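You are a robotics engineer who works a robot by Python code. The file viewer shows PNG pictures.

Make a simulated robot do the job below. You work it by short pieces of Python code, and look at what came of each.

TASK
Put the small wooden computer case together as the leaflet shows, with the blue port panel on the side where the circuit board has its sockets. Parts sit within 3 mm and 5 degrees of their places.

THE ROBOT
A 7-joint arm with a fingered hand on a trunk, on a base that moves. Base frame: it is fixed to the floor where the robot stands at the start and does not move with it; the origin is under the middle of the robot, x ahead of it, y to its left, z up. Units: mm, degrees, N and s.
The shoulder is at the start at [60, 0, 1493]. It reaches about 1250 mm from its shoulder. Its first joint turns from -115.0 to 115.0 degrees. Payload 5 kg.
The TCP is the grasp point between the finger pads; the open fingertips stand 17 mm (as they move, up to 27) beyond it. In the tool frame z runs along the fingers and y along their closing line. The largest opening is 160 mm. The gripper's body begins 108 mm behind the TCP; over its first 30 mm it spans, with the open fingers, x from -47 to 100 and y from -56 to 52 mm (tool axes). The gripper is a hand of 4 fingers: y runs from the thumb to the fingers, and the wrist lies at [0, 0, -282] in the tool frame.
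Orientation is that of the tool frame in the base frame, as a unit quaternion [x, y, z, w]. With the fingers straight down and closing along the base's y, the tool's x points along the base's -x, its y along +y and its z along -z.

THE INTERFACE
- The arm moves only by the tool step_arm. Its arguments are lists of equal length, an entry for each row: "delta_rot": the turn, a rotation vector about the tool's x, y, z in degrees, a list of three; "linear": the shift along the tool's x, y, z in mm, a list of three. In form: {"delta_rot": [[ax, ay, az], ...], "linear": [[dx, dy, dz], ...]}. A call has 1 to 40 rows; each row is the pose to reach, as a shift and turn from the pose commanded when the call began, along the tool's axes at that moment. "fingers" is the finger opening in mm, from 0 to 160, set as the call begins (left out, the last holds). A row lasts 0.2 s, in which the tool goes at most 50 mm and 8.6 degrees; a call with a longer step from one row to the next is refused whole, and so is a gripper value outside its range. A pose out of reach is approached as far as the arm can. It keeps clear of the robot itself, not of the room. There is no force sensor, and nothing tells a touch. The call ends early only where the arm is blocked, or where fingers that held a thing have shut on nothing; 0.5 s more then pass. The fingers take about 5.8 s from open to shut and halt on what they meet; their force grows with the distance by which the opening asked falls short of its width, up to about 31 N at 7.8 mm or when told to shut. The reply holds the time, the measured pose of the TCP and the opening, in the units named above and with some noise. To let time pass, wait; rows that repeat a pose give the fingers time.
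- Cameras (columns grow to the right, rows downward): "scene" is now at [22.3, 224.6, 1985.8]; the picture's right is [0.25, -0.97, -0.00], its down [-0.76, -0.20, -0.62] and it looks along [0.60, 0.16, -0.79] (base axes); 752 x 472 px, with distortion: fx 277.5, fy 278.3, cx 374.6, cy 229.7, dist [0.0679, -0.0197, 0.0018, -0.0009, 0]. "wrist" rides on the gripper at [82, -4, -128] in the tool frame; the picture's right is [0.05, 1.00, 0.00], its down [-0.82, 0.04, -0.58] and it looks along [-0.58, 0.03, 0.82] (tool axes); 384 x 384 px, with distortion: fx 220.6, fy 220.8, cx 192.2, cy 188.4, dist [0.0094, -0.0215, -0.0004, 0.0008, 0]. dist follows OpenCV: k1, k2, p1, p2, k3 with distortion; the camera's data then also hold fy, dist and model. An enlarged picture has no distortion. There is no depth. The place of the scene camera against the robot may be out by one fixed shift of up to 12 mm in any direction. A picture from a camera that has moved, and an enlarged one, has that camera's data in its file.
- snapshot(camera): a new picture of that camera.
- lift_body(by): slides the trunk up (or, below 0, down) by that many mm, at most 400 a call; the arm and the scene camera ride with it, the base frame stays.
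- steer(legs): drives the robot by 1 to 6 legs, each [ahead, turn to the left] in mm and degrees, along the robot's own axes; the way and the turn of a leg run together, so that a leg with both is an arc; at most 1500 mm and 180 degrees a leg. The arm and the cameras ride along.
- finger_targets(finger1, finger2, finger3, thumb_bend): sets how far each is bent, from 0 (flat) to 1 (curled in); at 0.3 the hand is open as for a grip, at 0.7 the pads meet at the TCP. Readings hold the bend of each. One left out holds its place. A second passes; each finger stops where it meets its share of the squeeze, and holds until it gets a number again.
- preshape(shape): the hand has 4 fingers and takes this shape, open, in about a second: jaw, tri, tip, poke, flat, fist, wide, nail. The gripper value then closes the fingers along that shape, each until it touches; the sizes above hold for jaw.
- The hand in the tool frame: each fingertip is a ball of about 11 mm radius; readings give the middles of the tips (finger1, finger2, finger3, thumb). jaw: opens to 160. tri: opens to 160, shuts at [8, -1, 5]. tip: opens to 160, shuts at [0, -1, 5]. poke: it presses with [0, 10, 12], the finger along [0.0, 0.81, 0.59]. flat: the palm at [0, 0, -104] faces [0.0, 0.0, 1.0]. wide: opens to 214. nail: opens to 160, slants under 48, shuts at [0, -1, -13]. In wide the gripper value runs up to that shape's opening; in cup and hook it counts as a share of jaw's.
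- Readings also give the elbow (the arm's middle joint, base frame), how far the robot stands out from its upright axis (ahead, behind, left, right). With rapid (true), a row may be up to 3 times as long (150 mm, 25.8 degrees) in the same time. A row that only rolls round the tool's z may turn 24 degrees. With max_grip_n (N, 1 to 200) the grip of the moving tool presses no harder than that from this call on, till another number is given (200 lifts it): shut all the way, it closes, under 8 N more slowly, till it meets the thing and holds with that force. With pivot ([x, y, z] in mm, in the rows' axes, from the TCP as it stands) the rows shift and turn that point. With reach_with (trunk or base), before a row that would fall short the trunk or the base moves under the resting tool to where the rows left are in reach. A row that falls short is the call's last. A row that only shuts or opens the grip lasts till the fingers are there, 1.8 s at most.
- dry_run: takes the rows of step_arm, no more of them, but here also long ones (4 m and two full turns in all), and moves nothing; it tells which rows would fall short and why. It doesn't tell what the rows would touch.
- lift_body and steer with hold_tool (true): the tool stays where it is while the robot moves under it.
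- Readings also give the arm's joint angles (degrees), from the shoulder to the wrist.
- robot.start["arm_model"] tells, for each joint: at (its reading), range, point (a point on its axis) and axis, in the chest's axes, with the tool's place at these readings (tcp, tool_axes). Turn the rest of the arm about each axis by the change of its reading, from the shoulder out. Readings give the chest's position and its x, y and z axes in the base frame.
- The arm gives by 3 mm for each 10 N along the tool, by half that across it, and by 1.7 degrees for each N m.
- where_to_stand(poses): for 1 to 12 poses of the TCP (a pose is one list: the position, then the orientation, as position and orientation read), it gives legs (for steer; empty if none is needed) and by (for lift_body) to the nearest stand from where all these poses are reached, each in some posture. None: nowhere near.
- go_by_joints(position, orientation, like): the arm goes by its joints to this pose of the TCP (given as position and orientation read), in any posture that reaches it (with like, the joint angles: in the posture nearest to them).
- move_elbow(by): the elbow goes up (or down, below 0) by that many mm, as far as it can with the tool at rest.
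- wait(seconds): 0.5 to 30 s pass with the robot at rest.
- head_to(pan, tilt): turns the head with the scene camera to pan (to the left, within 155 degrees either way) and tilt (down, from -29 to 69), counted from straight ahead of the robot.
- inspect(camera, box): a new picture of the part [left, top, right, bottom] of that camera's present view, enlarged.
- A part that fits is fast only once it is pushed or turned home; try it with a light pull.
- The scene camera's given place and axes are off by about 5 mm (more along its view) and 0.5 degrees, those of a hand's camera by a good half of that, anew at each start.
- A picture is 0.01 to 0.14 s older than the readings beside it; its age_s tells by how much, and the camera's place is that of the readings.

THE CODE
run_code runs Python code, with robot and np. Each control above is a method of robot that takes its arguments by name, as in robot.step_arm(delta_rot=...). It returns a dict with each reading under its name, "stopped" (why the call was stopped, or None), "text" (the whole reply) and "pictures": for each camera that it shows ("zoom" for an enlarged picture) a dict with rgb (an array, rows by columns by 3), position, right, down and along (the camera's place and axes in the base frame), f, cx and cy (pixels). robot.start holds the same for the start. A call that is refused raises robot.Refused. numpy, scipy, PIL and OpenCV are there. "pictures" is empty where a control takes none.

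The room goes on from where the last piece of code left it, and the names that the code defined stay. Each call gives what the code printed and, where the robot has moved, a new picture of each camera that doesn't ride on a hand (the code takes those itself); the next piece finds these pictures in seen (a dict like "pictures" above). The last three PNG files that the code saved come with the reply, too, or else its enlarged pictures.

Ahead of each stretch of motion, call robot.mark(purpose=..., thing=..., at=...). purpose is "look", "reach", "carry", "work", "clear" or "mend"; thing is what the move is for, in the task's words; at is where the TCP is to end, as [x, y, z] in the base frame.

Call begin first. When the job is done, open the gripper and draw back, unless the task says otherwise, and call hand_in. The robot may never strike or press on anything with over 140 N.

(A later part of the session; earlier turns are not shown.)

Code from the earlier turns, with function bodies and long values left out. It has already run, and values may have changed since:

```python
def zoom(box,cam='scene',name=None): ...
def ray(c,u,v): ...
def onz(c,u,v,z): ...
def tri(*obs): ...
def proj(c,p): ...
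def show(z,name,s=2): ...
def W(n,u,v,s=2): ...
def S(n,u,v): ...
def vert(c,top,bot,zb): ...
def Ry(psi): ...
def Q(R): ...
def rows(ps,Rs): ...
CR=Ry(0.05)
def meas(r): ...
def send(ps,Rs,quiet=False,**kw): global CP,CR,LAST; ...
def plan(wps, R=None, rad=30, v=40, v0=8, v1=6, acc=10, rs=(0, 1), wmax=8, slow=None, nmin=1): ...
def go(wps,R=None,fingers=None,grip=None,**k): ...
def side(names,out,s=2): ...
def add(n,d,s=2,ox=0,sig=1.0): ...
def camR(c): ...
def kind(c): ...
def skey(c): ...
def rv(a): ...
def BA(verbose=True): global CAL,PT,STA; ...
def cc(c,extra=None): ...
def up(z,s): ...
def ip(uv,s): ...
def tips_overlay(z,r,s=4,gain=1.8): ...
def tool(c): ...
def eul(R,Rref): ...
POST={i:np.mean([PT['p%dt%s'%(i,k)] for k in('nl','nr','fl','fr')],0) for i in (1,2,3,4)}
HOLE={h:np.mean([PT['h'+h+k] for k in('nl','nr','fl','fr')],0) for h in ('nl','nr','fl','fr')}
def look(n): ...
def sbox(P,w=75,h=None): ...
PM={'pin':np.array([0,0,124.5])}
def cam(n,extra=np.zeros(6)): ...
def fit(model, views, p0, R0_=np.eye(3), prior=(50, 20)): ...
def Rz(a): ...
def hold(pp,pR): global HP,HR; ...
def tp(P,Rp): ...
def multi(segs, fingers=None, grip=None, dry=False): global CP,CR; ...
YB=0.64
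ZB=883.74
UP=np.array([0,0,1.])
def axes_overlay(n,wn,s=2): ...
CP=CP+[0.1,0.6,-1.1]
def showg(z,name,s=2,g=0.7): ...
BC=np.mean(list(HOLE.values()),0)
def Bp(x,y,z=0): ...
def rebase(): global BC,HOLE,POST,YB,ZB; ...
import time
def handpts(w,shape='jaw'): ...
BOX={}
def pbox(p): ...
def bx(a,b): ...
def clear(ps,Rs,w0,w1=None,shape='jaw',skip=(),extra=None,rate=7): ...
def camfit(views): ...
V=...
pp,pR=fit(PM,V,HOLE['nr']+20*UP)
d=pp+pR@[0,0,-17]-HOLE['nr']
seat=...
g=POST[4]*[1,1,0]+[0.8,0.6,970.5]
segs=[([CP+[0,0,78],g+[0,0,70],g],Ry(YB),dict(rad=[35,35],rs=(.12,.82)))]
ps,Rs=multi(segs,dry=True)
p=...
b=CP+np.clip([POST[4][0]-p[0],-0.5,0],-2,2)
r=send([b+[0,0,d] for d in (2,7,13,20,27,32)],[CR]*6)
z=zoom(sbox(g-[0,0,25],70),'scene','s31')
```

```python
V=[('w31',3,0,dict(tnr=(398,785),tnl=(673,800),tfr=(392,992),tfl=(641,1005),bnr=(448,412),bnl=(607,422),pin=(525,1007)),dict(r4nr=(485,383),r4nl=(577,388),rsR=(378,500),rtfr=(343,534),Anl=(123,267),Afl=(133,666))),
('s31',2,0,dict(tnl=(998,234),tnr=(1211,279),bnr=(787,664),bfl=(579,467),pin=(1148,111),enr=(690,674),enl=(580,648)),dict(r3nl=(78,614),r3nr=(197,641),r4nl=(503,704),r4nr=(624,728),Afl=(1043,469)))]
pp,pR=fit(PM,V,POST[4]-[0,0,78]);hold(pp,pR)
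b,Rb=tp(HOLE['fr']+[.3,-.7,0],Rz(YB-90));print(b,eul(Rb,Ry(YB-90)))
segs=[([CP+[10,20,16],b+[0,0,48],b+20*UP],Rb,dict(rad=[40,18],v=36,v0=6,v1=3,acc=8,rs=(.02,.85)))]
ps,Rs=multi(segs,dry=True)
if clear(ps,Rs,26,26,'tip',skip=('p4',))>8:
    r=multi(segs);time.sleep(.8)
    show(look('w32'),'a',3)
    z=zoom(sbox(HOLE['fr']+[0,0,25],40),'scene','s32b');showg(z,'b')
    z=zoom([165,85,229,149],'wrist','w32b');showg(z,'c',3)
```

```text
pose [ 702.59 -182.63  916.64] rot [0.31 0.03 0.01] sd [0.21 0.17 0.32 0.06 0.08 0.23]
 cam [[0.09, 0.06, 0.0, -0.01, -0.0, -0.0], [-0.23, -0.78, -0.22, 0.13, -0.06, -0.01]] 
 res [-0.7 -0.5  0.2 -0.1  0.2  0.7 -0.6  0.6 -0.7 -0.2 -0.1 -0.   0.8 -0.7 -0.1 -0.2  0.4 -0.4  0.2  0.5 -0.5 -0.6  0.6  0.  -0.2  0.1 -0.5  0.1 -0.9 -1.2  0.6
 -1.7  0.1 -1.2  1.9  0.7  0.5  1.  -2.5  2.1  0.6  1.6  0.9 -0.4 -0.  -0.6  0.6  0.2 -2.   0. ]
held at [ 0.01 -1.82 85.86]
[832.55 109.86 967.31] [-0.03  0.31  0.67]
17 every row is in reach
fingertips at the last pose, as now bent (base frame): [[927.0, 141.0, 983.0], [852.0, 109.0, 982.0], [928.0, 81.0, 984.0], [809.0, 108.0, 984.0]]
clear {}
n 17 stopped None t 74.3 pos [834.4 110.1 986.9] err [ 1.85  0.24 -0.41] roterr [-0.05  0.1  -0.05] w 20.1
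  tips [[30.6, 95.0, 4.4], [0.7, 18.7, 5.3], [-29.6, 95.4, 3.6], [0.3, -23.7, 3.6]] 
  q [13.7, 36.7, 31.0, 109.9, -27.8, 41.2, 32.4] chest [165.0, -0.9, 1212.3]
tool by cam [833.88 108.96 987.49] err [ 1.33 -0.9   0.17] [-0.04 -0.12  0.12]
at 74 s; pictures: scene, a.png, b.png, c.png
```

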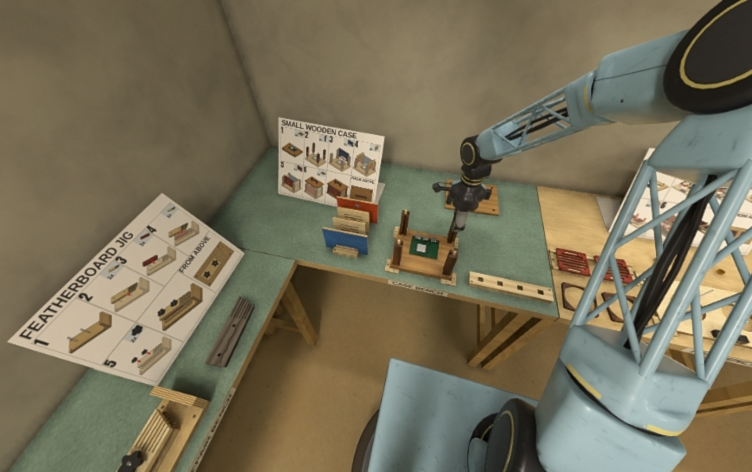

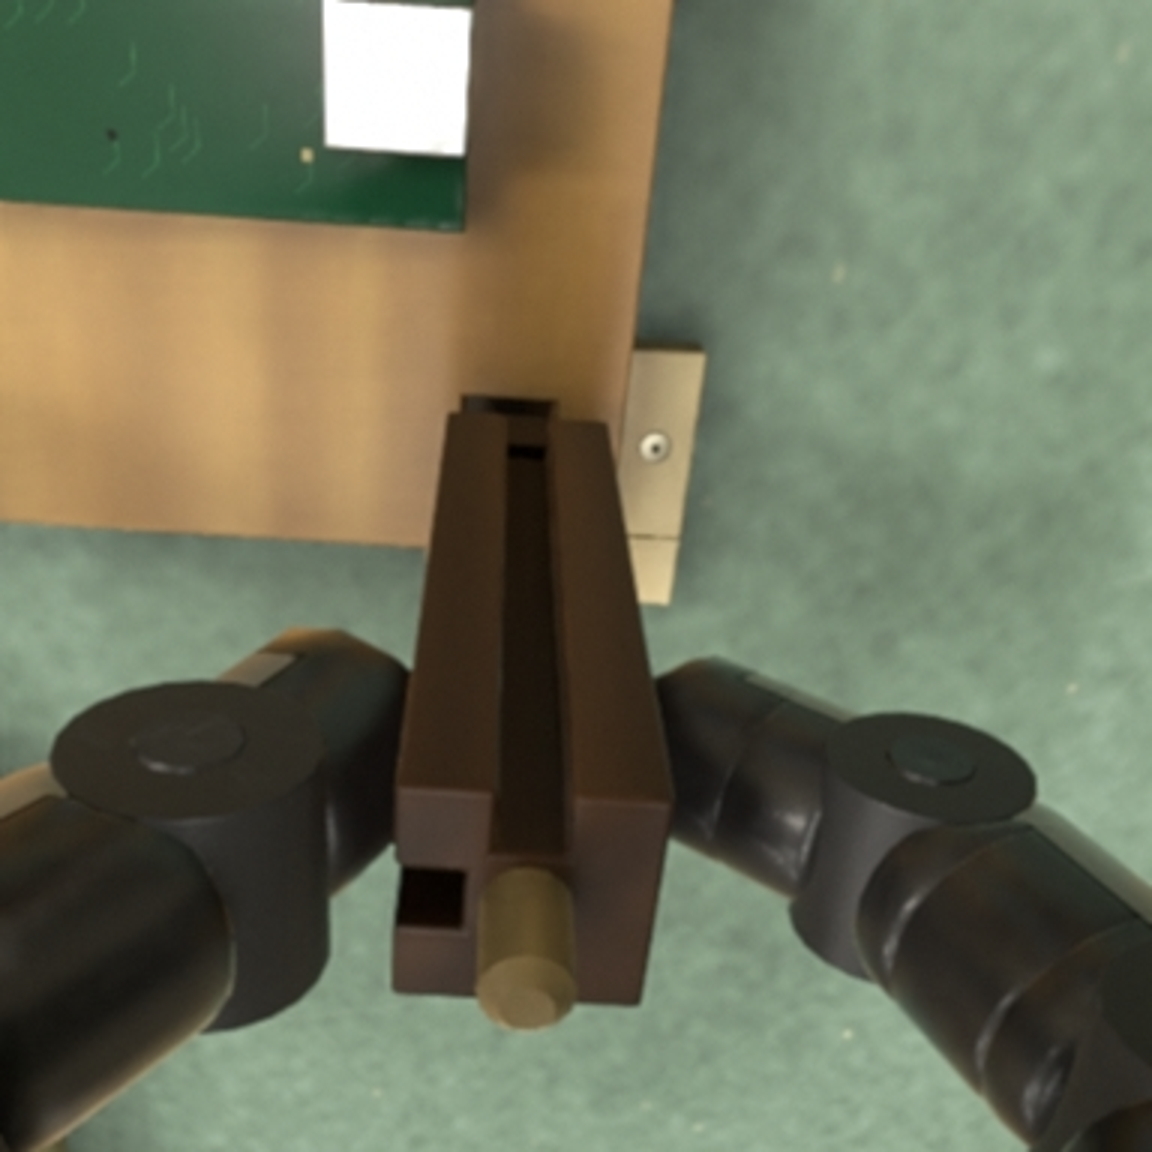

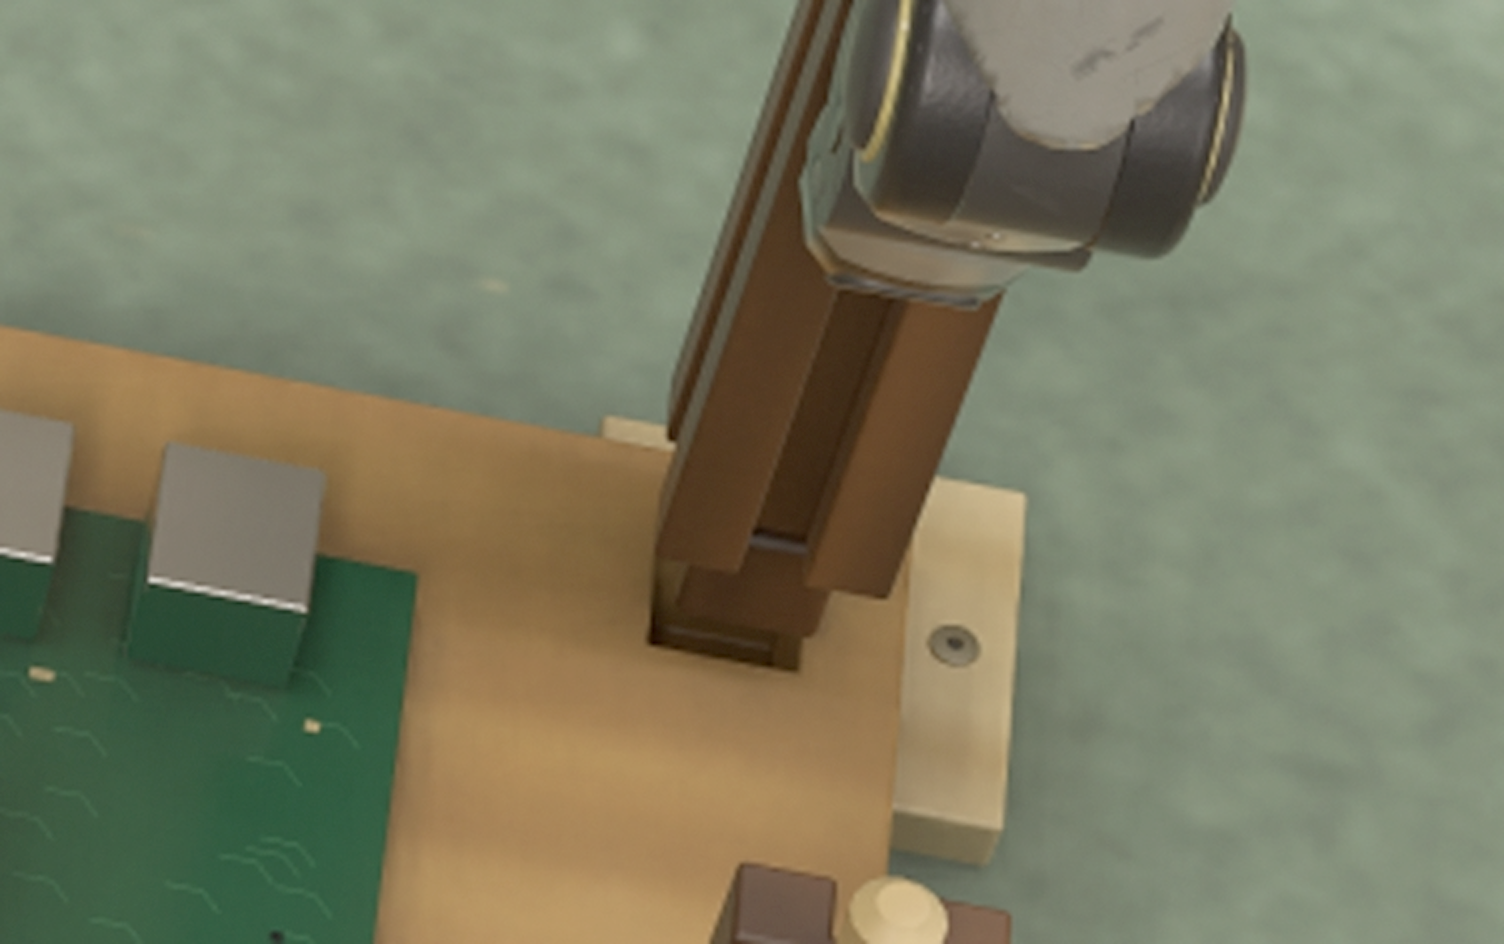

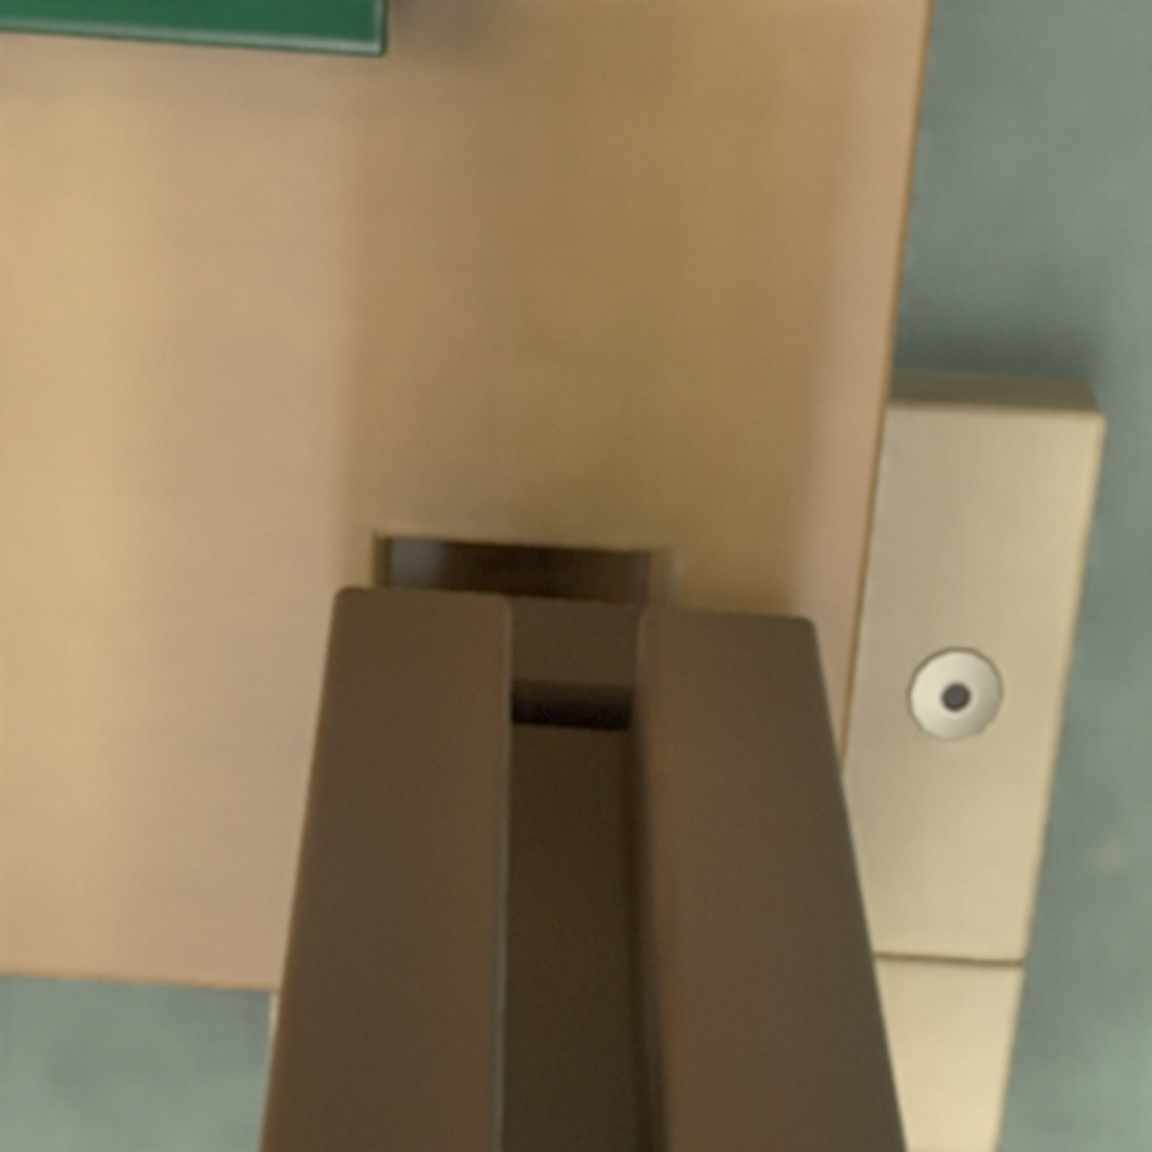

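```python
TOP4=dict(tnl=(398,786),tfl=(672,801),tnr=(392,992),tfr=(641,1005),pin=(525,1007))
V=[('w32',3,0,TOP4,{}),
('w32b',3,0,dict(bnl=(337,586),bfl=(814,618)),dict(hfrnl=(373,531),hfrfl=(671,549))),
('s32b',2,0,dict(bnl=(656,556),bnr=(887,600),enl=(674,611),enr=(813,638)),dict(hfrnl=(647,644),hfrnr=(799,673),sRf=(953,645)))]
pp,pR=fit(PM,V,HOLE['fr']+20*UP);d=pp+pR@[0,0,-17]-HOLE['fr'];print('tenon end - hole',d)
hold(pp,pR);b,Rb=tp(HOLE['fr']+18.3*UP,Rz(YB));print(b-CP)
if np.abs(b-CP).max()<4:
    r=send([b,b],[Rb]*2);time.sleep(.8)
    z=zoom(sbox(HOLE['fr']+[0,0,25],40),'scene','s33b');showg(z,'b')
    z=zoom([165,85,229,149],'wrist','w33b');showg(z,'c',3);look('w33')
```

```text
pose [832.76 108.87 899.88] rot [-0.26 -0.39  0.78] sd [0.12 0.1  0.24 0.12 0.1  0.23]
 cam [[-0.18, 0.18, 0.03, -0.02, -0.02, 0.0], [-0.28, -0.1, -0.5, 0.07, -0.03, 0.03]] 
 res [-0.9 -0.7  0.7  0.  -0.   0.9 -0.9  1.2  0.4 -0.2  0.7 -0.5 -0.  -0.8  0.6 -0.1 -1.3  0.8 -0.5 -1.1  0.8 -2.2  0.   2.9  0.8  1.9 -0.3  0.3  0.   0.1 -1.3
 -0.7]
tenon end - hole [ 2.91 -1.69  1.42]
held at [-0.96  0.66 87.43]
[-2.18  1.22 -0.12]
n 2 stopped None t 74.9 pos [832.2 110.1 985.8] err [ 1.83 -0.99 -1.39] roterr [0.09 0.11 0.05] w 20.1
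  tips [[30.6, 95.0, 4.4], [0.7, 18.7, 5.3], [-29.6, 95.4, 3.6], [0.3, -23.7, 3.6]] 
  q [14.2, 36.7, 31.4, 109.9, -27.3, 41.7, 31.8] chest [165.2, -1.0, 1212.3]
tool by cam [831.47 110.19 988.52] err [ 1.1  -0.9   1.33] [ 0.08 -0.06  0.29]
at 75 s; pictures: scene, b.png, c.png
```

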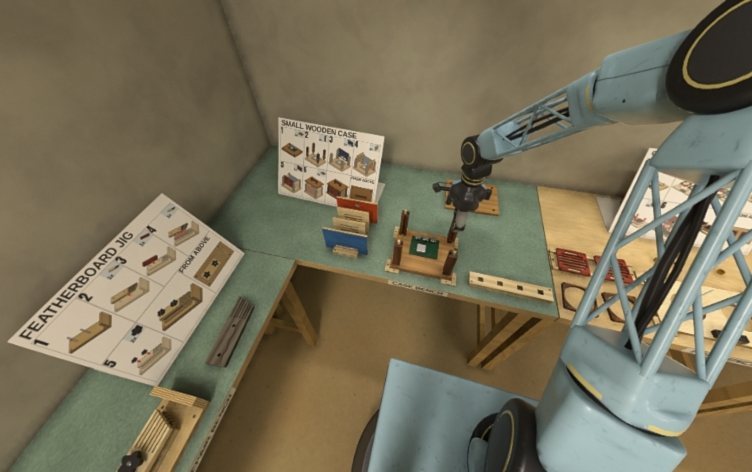

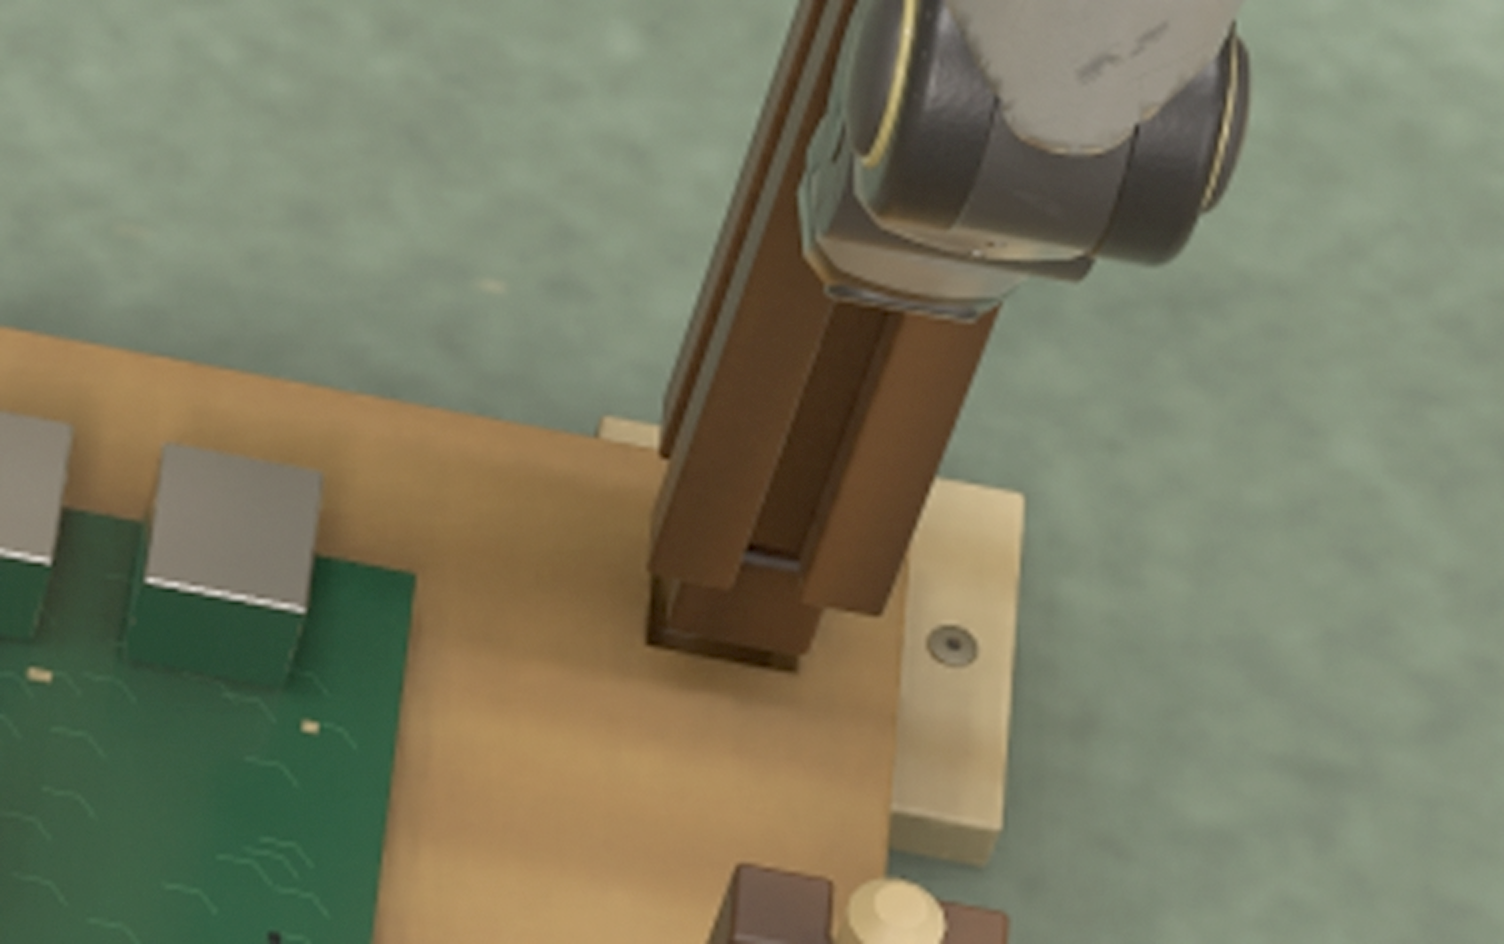

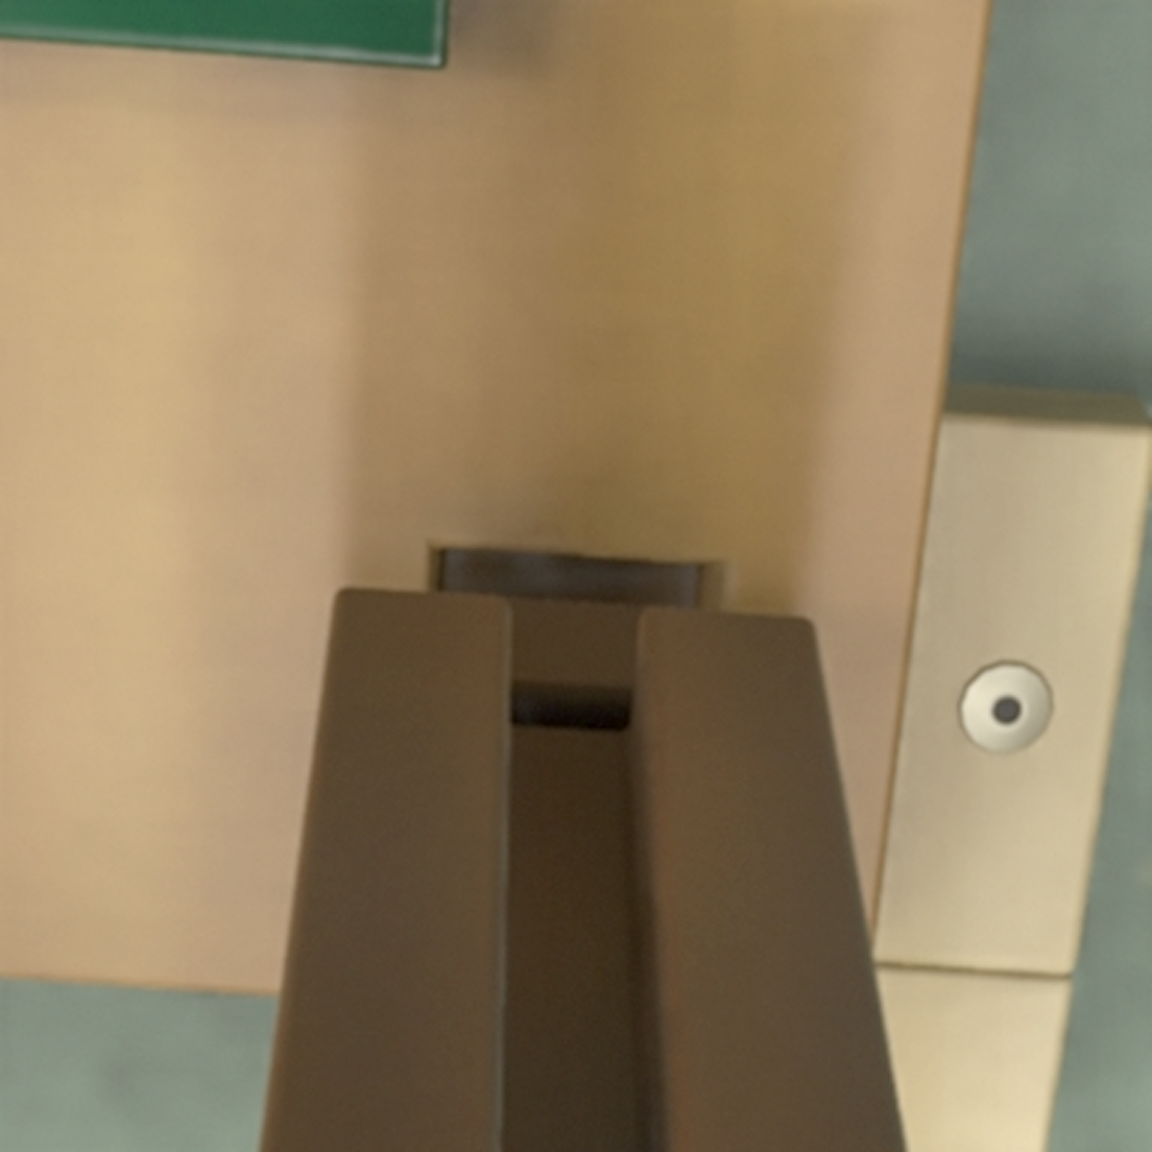

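```python
V=[('w33',3,0,TOP4,{}),
('w33b',3,0,dict(bnl=(337,586),bfl=(814,618)),dict(hfrnl=(428,541),hfrfl=(725,561))),
('s33b',2,0,dict(bnl=(650,572),bnr=(881,617),enl=(666,628),enr=(805,655)),dict(hfrnl=(645,644),hfrnr=(797,673),sRf=(951,645)))]
pp,pR=fit(PM,V,HOLE['fr']+20*UP);d=pp+pR@[0,0,-17]-HOLE['fr'];print('tenon end - hole',d)
if np.abs(d[:2]).max()<1.8:
    b=CP-.95*d*[1,1,0];seat=b-[0,0,d[2]+17]
    r=send([b,b-[0,0,d[2]],b-[0,0,d[2]+3.5]],[CR]*3);time.sleep(.6)
    z=zoom(sbox(HOLE['fr']+[0,0,25],40),'scene','s34b');showg(z,'b',1)
    z=zoom([165,85,229,149],'wrist','w34b');look('w34');side(['w34b','w34'],'a')
```

```text
pose [829.72 109.39 900.64] rot [0.06 0.05 0.91] sd [0.13 0.1  0.25 0.12 0.1  0.23]
 cam [[-0.12, 0.18, 0.01, -0.02, -0.01, 0.0], [-0.32, 0.38, -0.02, -0.05, -0.04, 0.02]] 
 res [-0.7 -0.4  0.3  0.2  0.3  0.7 -1.   0.9  0.3 -0.3  0.9 -0.1 -0.3 -0.7  0.9  0.1 -1.6  0.4 -1.2 -1.2  0.4 -2.7  0.1  2.7  1.1  2.  -0.   0.3  0.3  0.2 -1.
 -0.6]
tenon end - hole [-0.27 -1.08  2.18]
n 3 stopped None t 75.8 pos [831.6 111.9 981.7] err [ 0.98 -0.22  0.19] roterr [0.09 0.11 0.05] w 20.1
  tips [[30.6, 95.0, 4.4], [0.7, 18.7, 5.3], [-29.6, 95.4, 3.6], [0.3, -23.7, 3.6]] 
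  q [13.7, 37.1, 31.1, 110.0, -27.5, 41.2, 32.1] chest [165.2, -0.8, 1212.3]
tool by cam [831.47 111.74 981.34] err [ 0.85 -0.38 -0.17] [0.2  0.01 0.18]
at 76 s; pictures: scene, b.png, a.png
```

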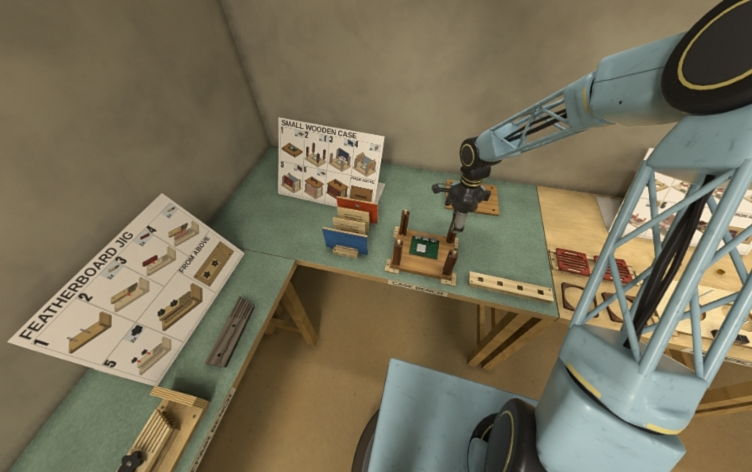

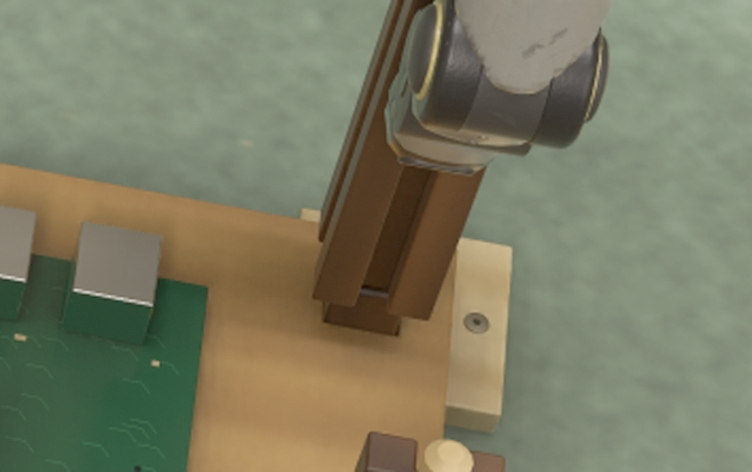

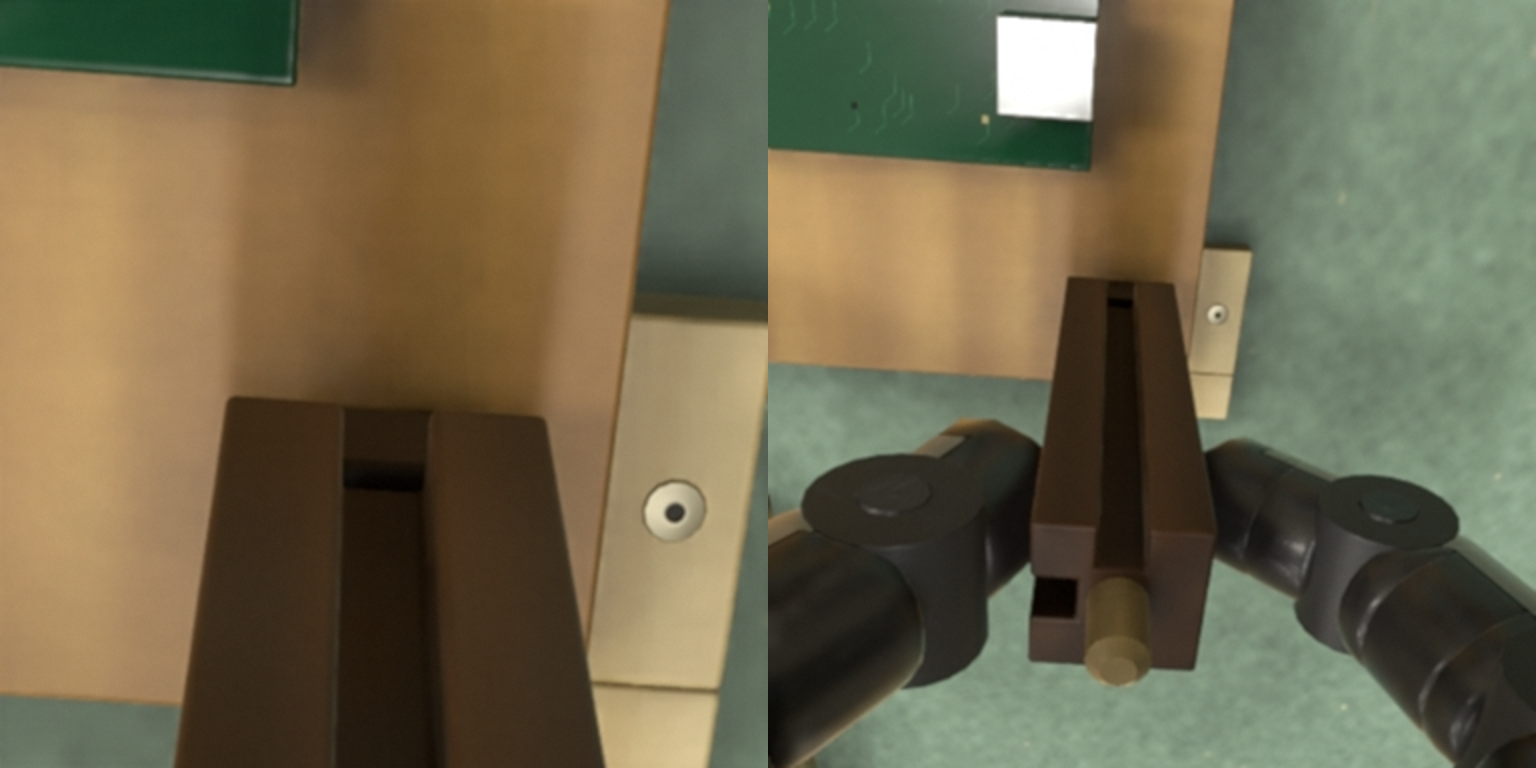

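```python
seat=seat+[0,-.4,0]
r=send([seat+[0,0,d] for d in (8,2,-1.5)],[CR]*3);time.sleep(.4)
robot.mark(purpose='clear',thing='fourth corner post',at=(CP+[0,0,75]).tolist())
r=robot.preshape(shape='jaw');LAST=r;print(r['position'],r['gripper_width'],r['fingertips'])
del BOX['p4'];BOX['fr']=pbox(HOLE['fr'])
z=zoom(sbox([730,465,930],62),'scene','rackA');showg(z,'a',2,.9)
z=zoom(sbox([840,465,945],62),'scene','rackB');showg(z,'b',2,.9)
z=zoom(sbox(BC+[0,0,60],110),'scene','s35');show(z,'c')
```

```text
n 3 stopped None t 76.6 pos [831.5 110.7 967.9] err [ 0.88 -1.02  1.39] roterr [0.09 0.11 0.05] w 20.0
  tips [[30.6, 95.0, 4.4], [0.7, 18.7, 5.3], [-29.6, 95.4, 3.6], [0.3, -23.7, 3.6]] 
  q [13.1, 38.1, 30.2, 110.2, -28.2, 39.9, 32.6] chest [165.0, -0.9, 1212.4]
[830.9, 110.1, 968.3] 159.3 [[30.1, 90.7, 7.0], [0.6, 81.0, 9.7], [-29.9, 91.6, 5.9], [-0.1, -87.6, 5.7]]
at 78 s; pictures: scene, a.png, b.png, c.png
```

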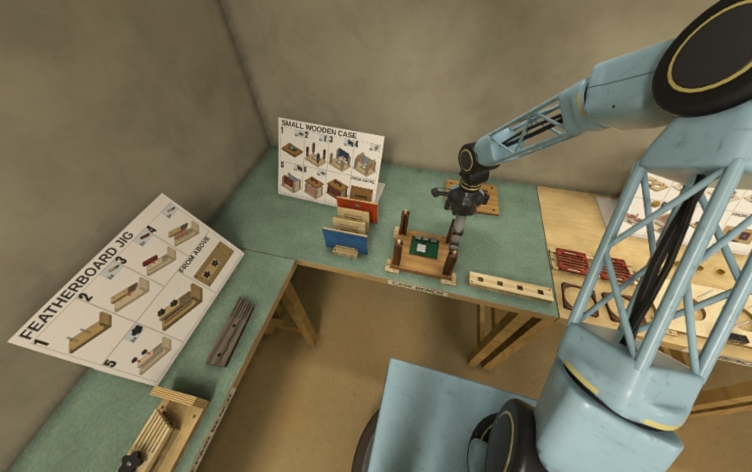

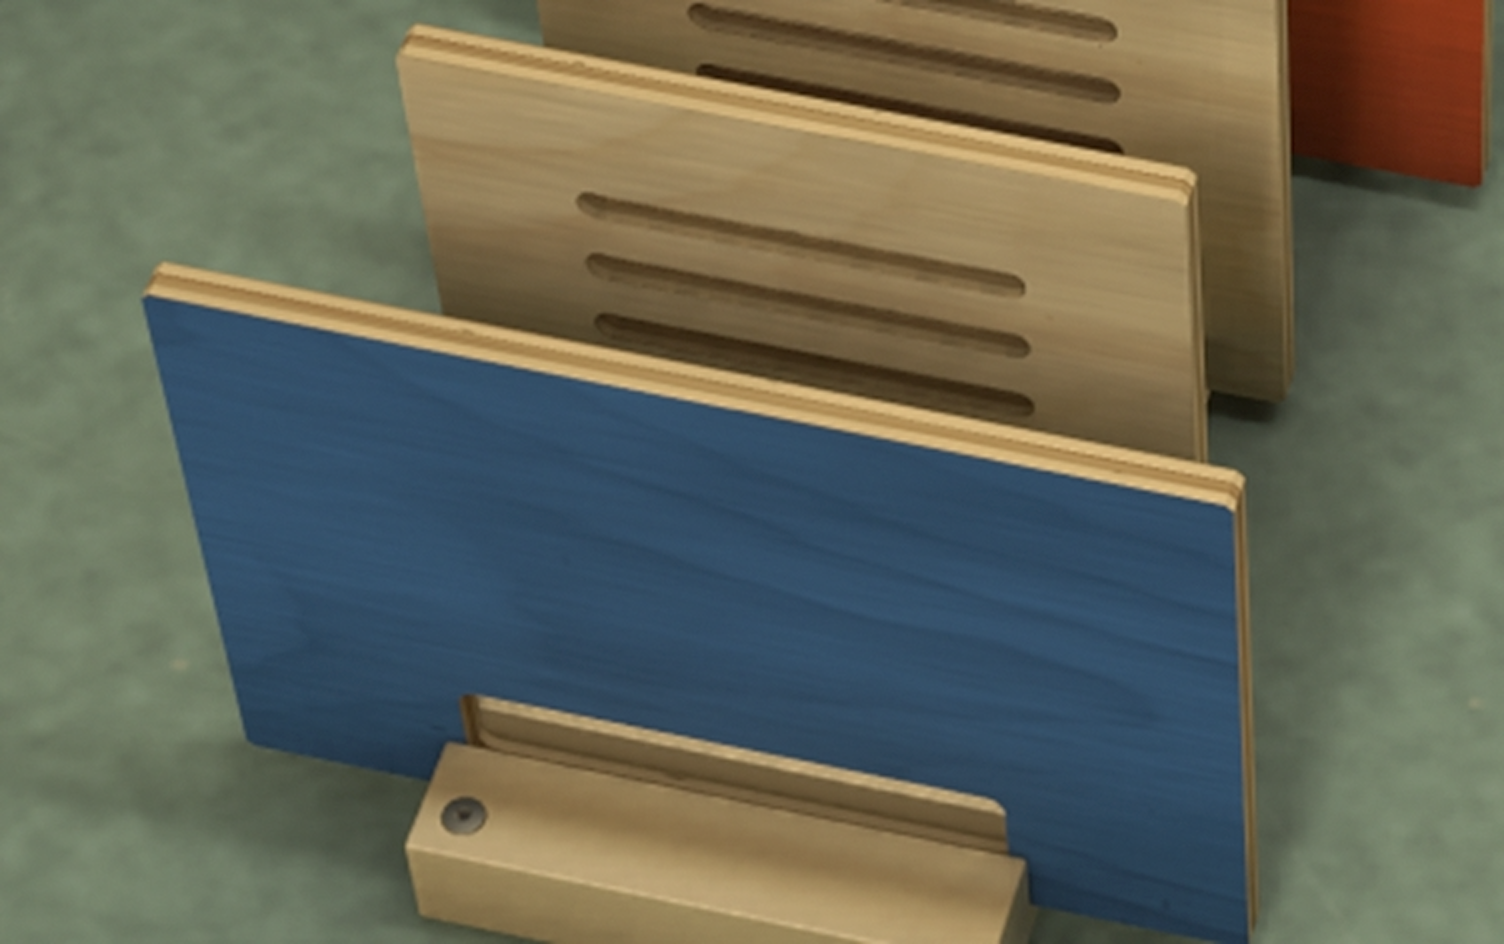

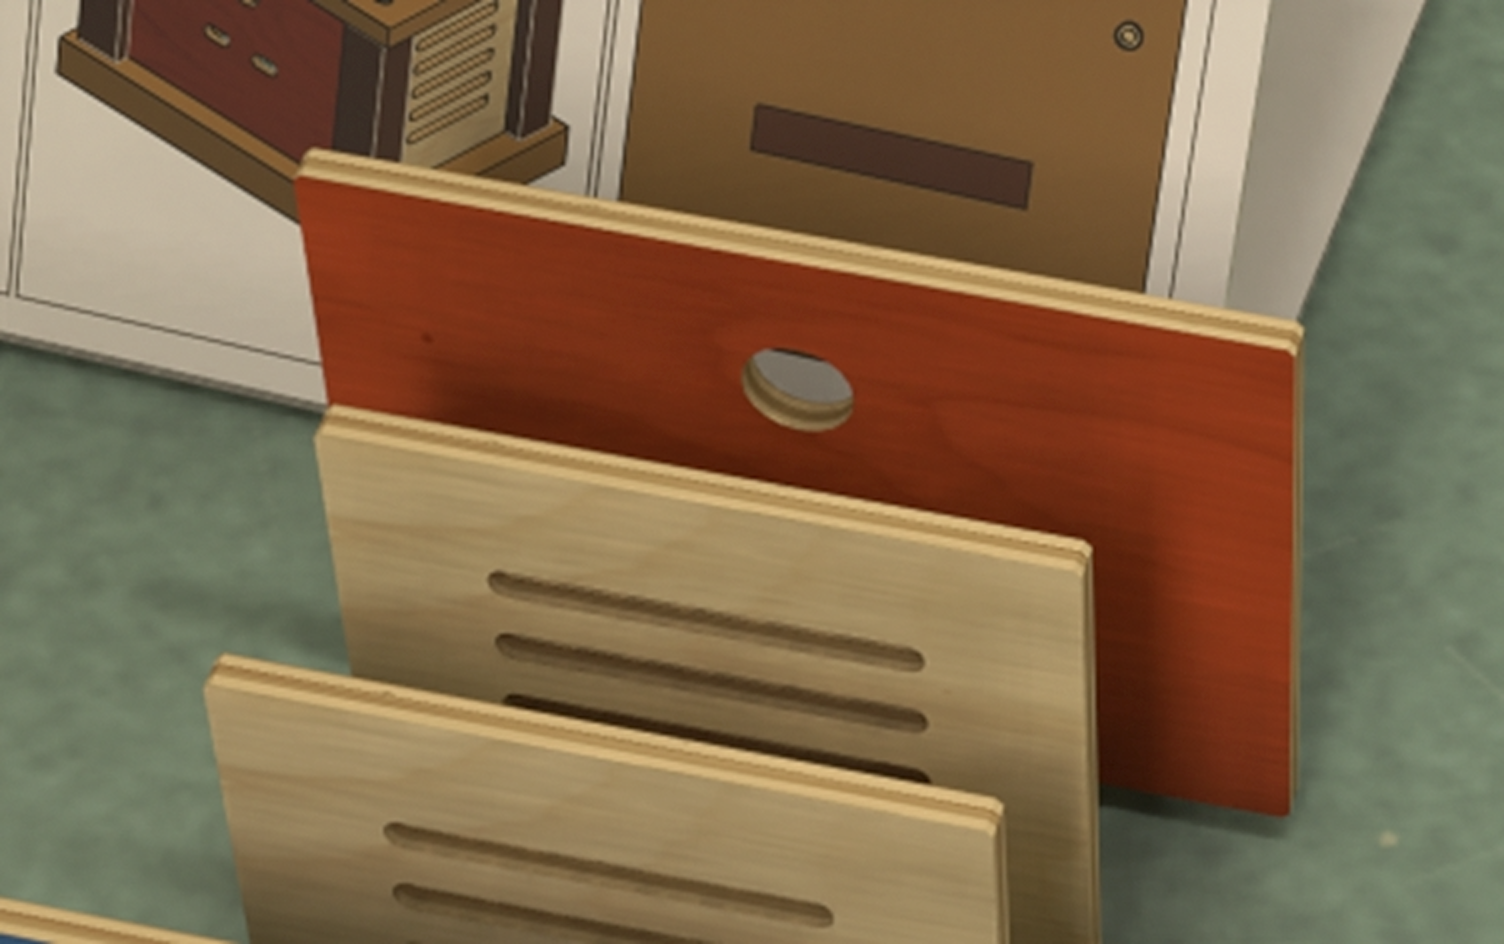

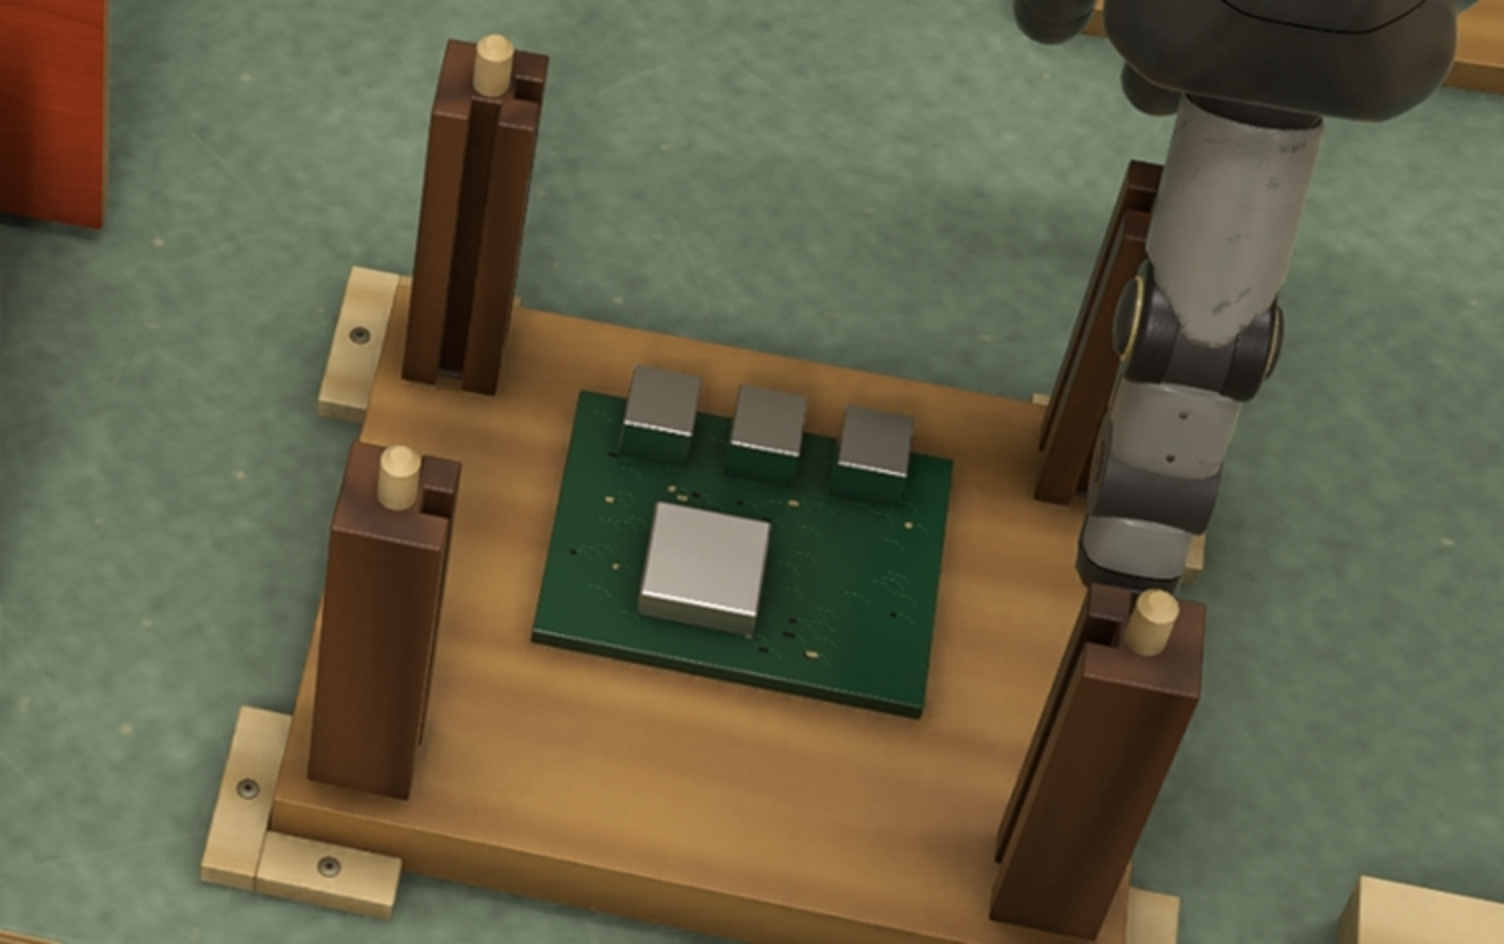

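```python
def Pz(n,u,v,z,s=2): return onz(cam(n),*W(n,u,v,s)[1:],z)
ZT=973.6
PAN={}
for k,n,a,b,fa,fb in [('blue','rackA',(142,293),(1235,509),(155,259),(1244,470)),('s1','rackA',(396,55),(1187,202),(410,23),(1196,167)),('s2','rackB',(314,432),(1083,572),(328,403),(1092,540)),('red','rackB',(293,174),(1295,353),(306,147),(1303,323))]:
    A,B,FA,FB=[Pz(n,*q,ZT) for q in (a,b,fa,fb)];PAN[k]=(A+B+FA+FB)/4
    print(k,A,B,'L',np.linalg.norm(A-B).round(2),'t',(FA-A)[0].round(2),(FB-B)[0].round(2),'yaw',np.degrees(np.arctan2((B-A)[0],(A-B)[1])).round(2),PAN[k])
def below(n,top,uv,s=2):
    o,d=ray(cam(n),*W(n,*uv,s)[1:]);return o+d*(top[0]-o[0])/d[0]
print(below('rackA',Pz('rackA',142,293,ZT),(247,744)),below('rackA',Pz('rackA',1235,509,ZT),(1249,946)),below('rackB',Pz('rackB',1295,353,ZT),(1288,818)))
print('rack top',below('rackA',PAN['blue']-[4,0,0],(448,742)),'red hole',below('rackB',PAN['red']-[3,0,0],(797,389)),below('rackB',PAN['red']-[3,0,0],(795,349)),'slot',below('rackB',PAN['s2']-[3,0,0],(706,609)))
for uv in [(413,552),(485,555),(408,618),(475,621)]: print('groove',Pz('w2a',*uv,990.9)-POST[1])
for uv in [(545,438),(606,441),(530,490),(590,494)]: print('groove',Pz('w1a',*uv,990.9)-POST[4])
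for h,uv in dict(fl=(496,47),nl=(401,459),nr=(1158,604)).items(): print(h,Pz('s35',*uv,ZB+124.5)-HOLE[h])
print(Pz('s35',359,335,PT['sLf'][2])-PT['sLf'],Pz('s35',248,788,PT['sLf'][2])-PT['sLn'],Pz('s35',329,867,PT['sLf'][2])-PT['sNl'])
```

```text
blue [708.65 542.56 973.6 ] [709.9  385.53 973.6 ] L 157.04 t 6.16 6.7 yaw 0.46 [712.49 464.29 973.6 ]
s1 [758.59 523.07 973.6 ] [760.24 406.22 973.6 ] L 116.87 t 6.22 6.48 yaw 0.81 [762.59 464.79 973.6 ]
s2 [808.89 523.78 973.6 ] [810.2  406.73 973.6 ] L 117.06 t 6.05 6.33 yaw 0.64 [812.64 465.32 973.6 ]
red [858.82 544.4  973.6 ] [860.11 387.42 973.6 ] L 156.98 t 5.99 6.28 yaw 0.47 [862.53 465.99 973.6 ]
[708.65 542.86 864.11] [709.9  385.72 865.74] [860.11 387.64 864.86]
rack top [708.49 509.11 876.78] red hole [859.53 466.   945.77] [859.53 465.85 954.7 ] slot [809.64 465.13 949.75]
groove [ 5.48  3.88 -0.01]
groove [12.95  4.06 -0.01]
groove [ 5.66 -3.61 -0.01]
groove [12.78 -3.47 -0.01]
groove [-12.9   -4.14  -0.01]
groove [-12.91   3.58  -0.01]
groove [-6.08 -3.66 -0.01]
groove [-5.93  4.1  -0.01]
fl [ -0.01  -0.34 124.5 ]
nl [  0.23  -0.42 124.5 ]
nr [  0.49   0.2  124.5 ]
[0.74 0.11 0.  ] [ 1.02  0.11 -0.02] [ 0.57 -0.09 -0.  ]
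at 78 s; pictures: none, as the robot has not moved
```

```python
for k in PAN: PAN[k]=PAN[k]-[0.6,0,0]
HL=dict(blue=78.5,red=78.5,s1=58.5,s2=58.5)
for k in PAN: BOX[k]=bx(PAN[k]-[3.3,HL[k],109],PAN[k]+[3.3,HL[k],0])
def handpts(w,shape='jaw'):
    k=(w-20)/140;P=[]
    def chain(x,js,rs):
        for (a,b),ra in zip(zip(js[:-1],js[1:]),rs):
            for t in np.linspace(0,1,7): P.append([x,a[0]+(b[0]-a[0])*t,a[1]+(b[1]-a[1])*t,ra])
    fj=[(38,-112),(54+24*k,-47-10*k),(40+48*k,-7-11*k),(10.2+w/2,6.2)];fl=[(38,-112),(78,-60),(104,-29),(120,-10)]
    for x in (30,0,-30): chain(x,fl if (shape=='tip' and x) else fj,(13,11,10.7))
    chain(0,[(-38,-112),(-57-26*k,-50-12*k),(-34-53*k,-14-6*k),(-12.6-w/2,4)],(17,13,12.3))
    for x in (-25,25):
        for y in (-28,28): P.append([x,y,-135,28])
    P+=[[85,0,-135,20],[-52,0,-143,18],[0,0,-200,45],[0,0,-282,65]]
    return np.array(P,float)
Rg=Rz(YB)@rv([0,-7,0])@Ry(-90)
def pgrasp(k,D=10): return PAN[k]-D*UP-Rg@[0,-0.7,5.2]
g=pgrasp('blue');print(g)
clear([g],[Rg],14,14,skip=('fl','fr','nl','nr','blue')) 
segs=[([CP+[0,0,85],g+[0,0,85],g+[0,0,24]],Rg,dict(rad=[35,40],rs=(.15,.8),v=30))]
ps,Rs=multi(segs,dry=True)
if clear(ps,Rs,160,14,rate=6)>2:
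    robot.mark(purpose='reach',thing='blue port panel',at=g.tolist())
    r=multi(segs,fingers=14);time.sleep(1.0)
    z=zoom([60,0,340,280],'wrist','w36');show(z,'a',3)
    z=zoom(sbox(g,80),'scene','s36');showg(z,'b')
```

```text
[711.95 464.29 968.85]
clear {'s1': (0.4, 0), 's2': (24.4, 0)}
19 every row is in reach
fingertips at the last pose, as now bent (base frame): [[804.0, 494.0, 998.0], [795.0, 464.0, 995.0], [804.0, 434.0, 999.0], [625.0, 463.0, 977.0]]
clear {'fl': (33.3, 9), 'blue': (21.0, 18), 's1': (10.6, 18), 'nl': (26.4, 9), 'nr': (13.7, 0)}
n 19 stopped None t 82.0 pos [711.8 465.1 993.9] err [-0.15  0.81  1.05] roterr [-0.13  0.27  0.04] w 15.3
  tips [[30.1, 16.5, 6.4], [0.3, 17.3, 5.7], [-30.6, 17.3, 6.6], [-0.2, -20.5, 4.0]] 
  q [-24.1, 38.2, 28.8, 105.0, -35.2, 41.0, 73.0] chest [164.9, -0.8, 1212.6]
at 82 s; pictures: scene, a.png, b.png
```

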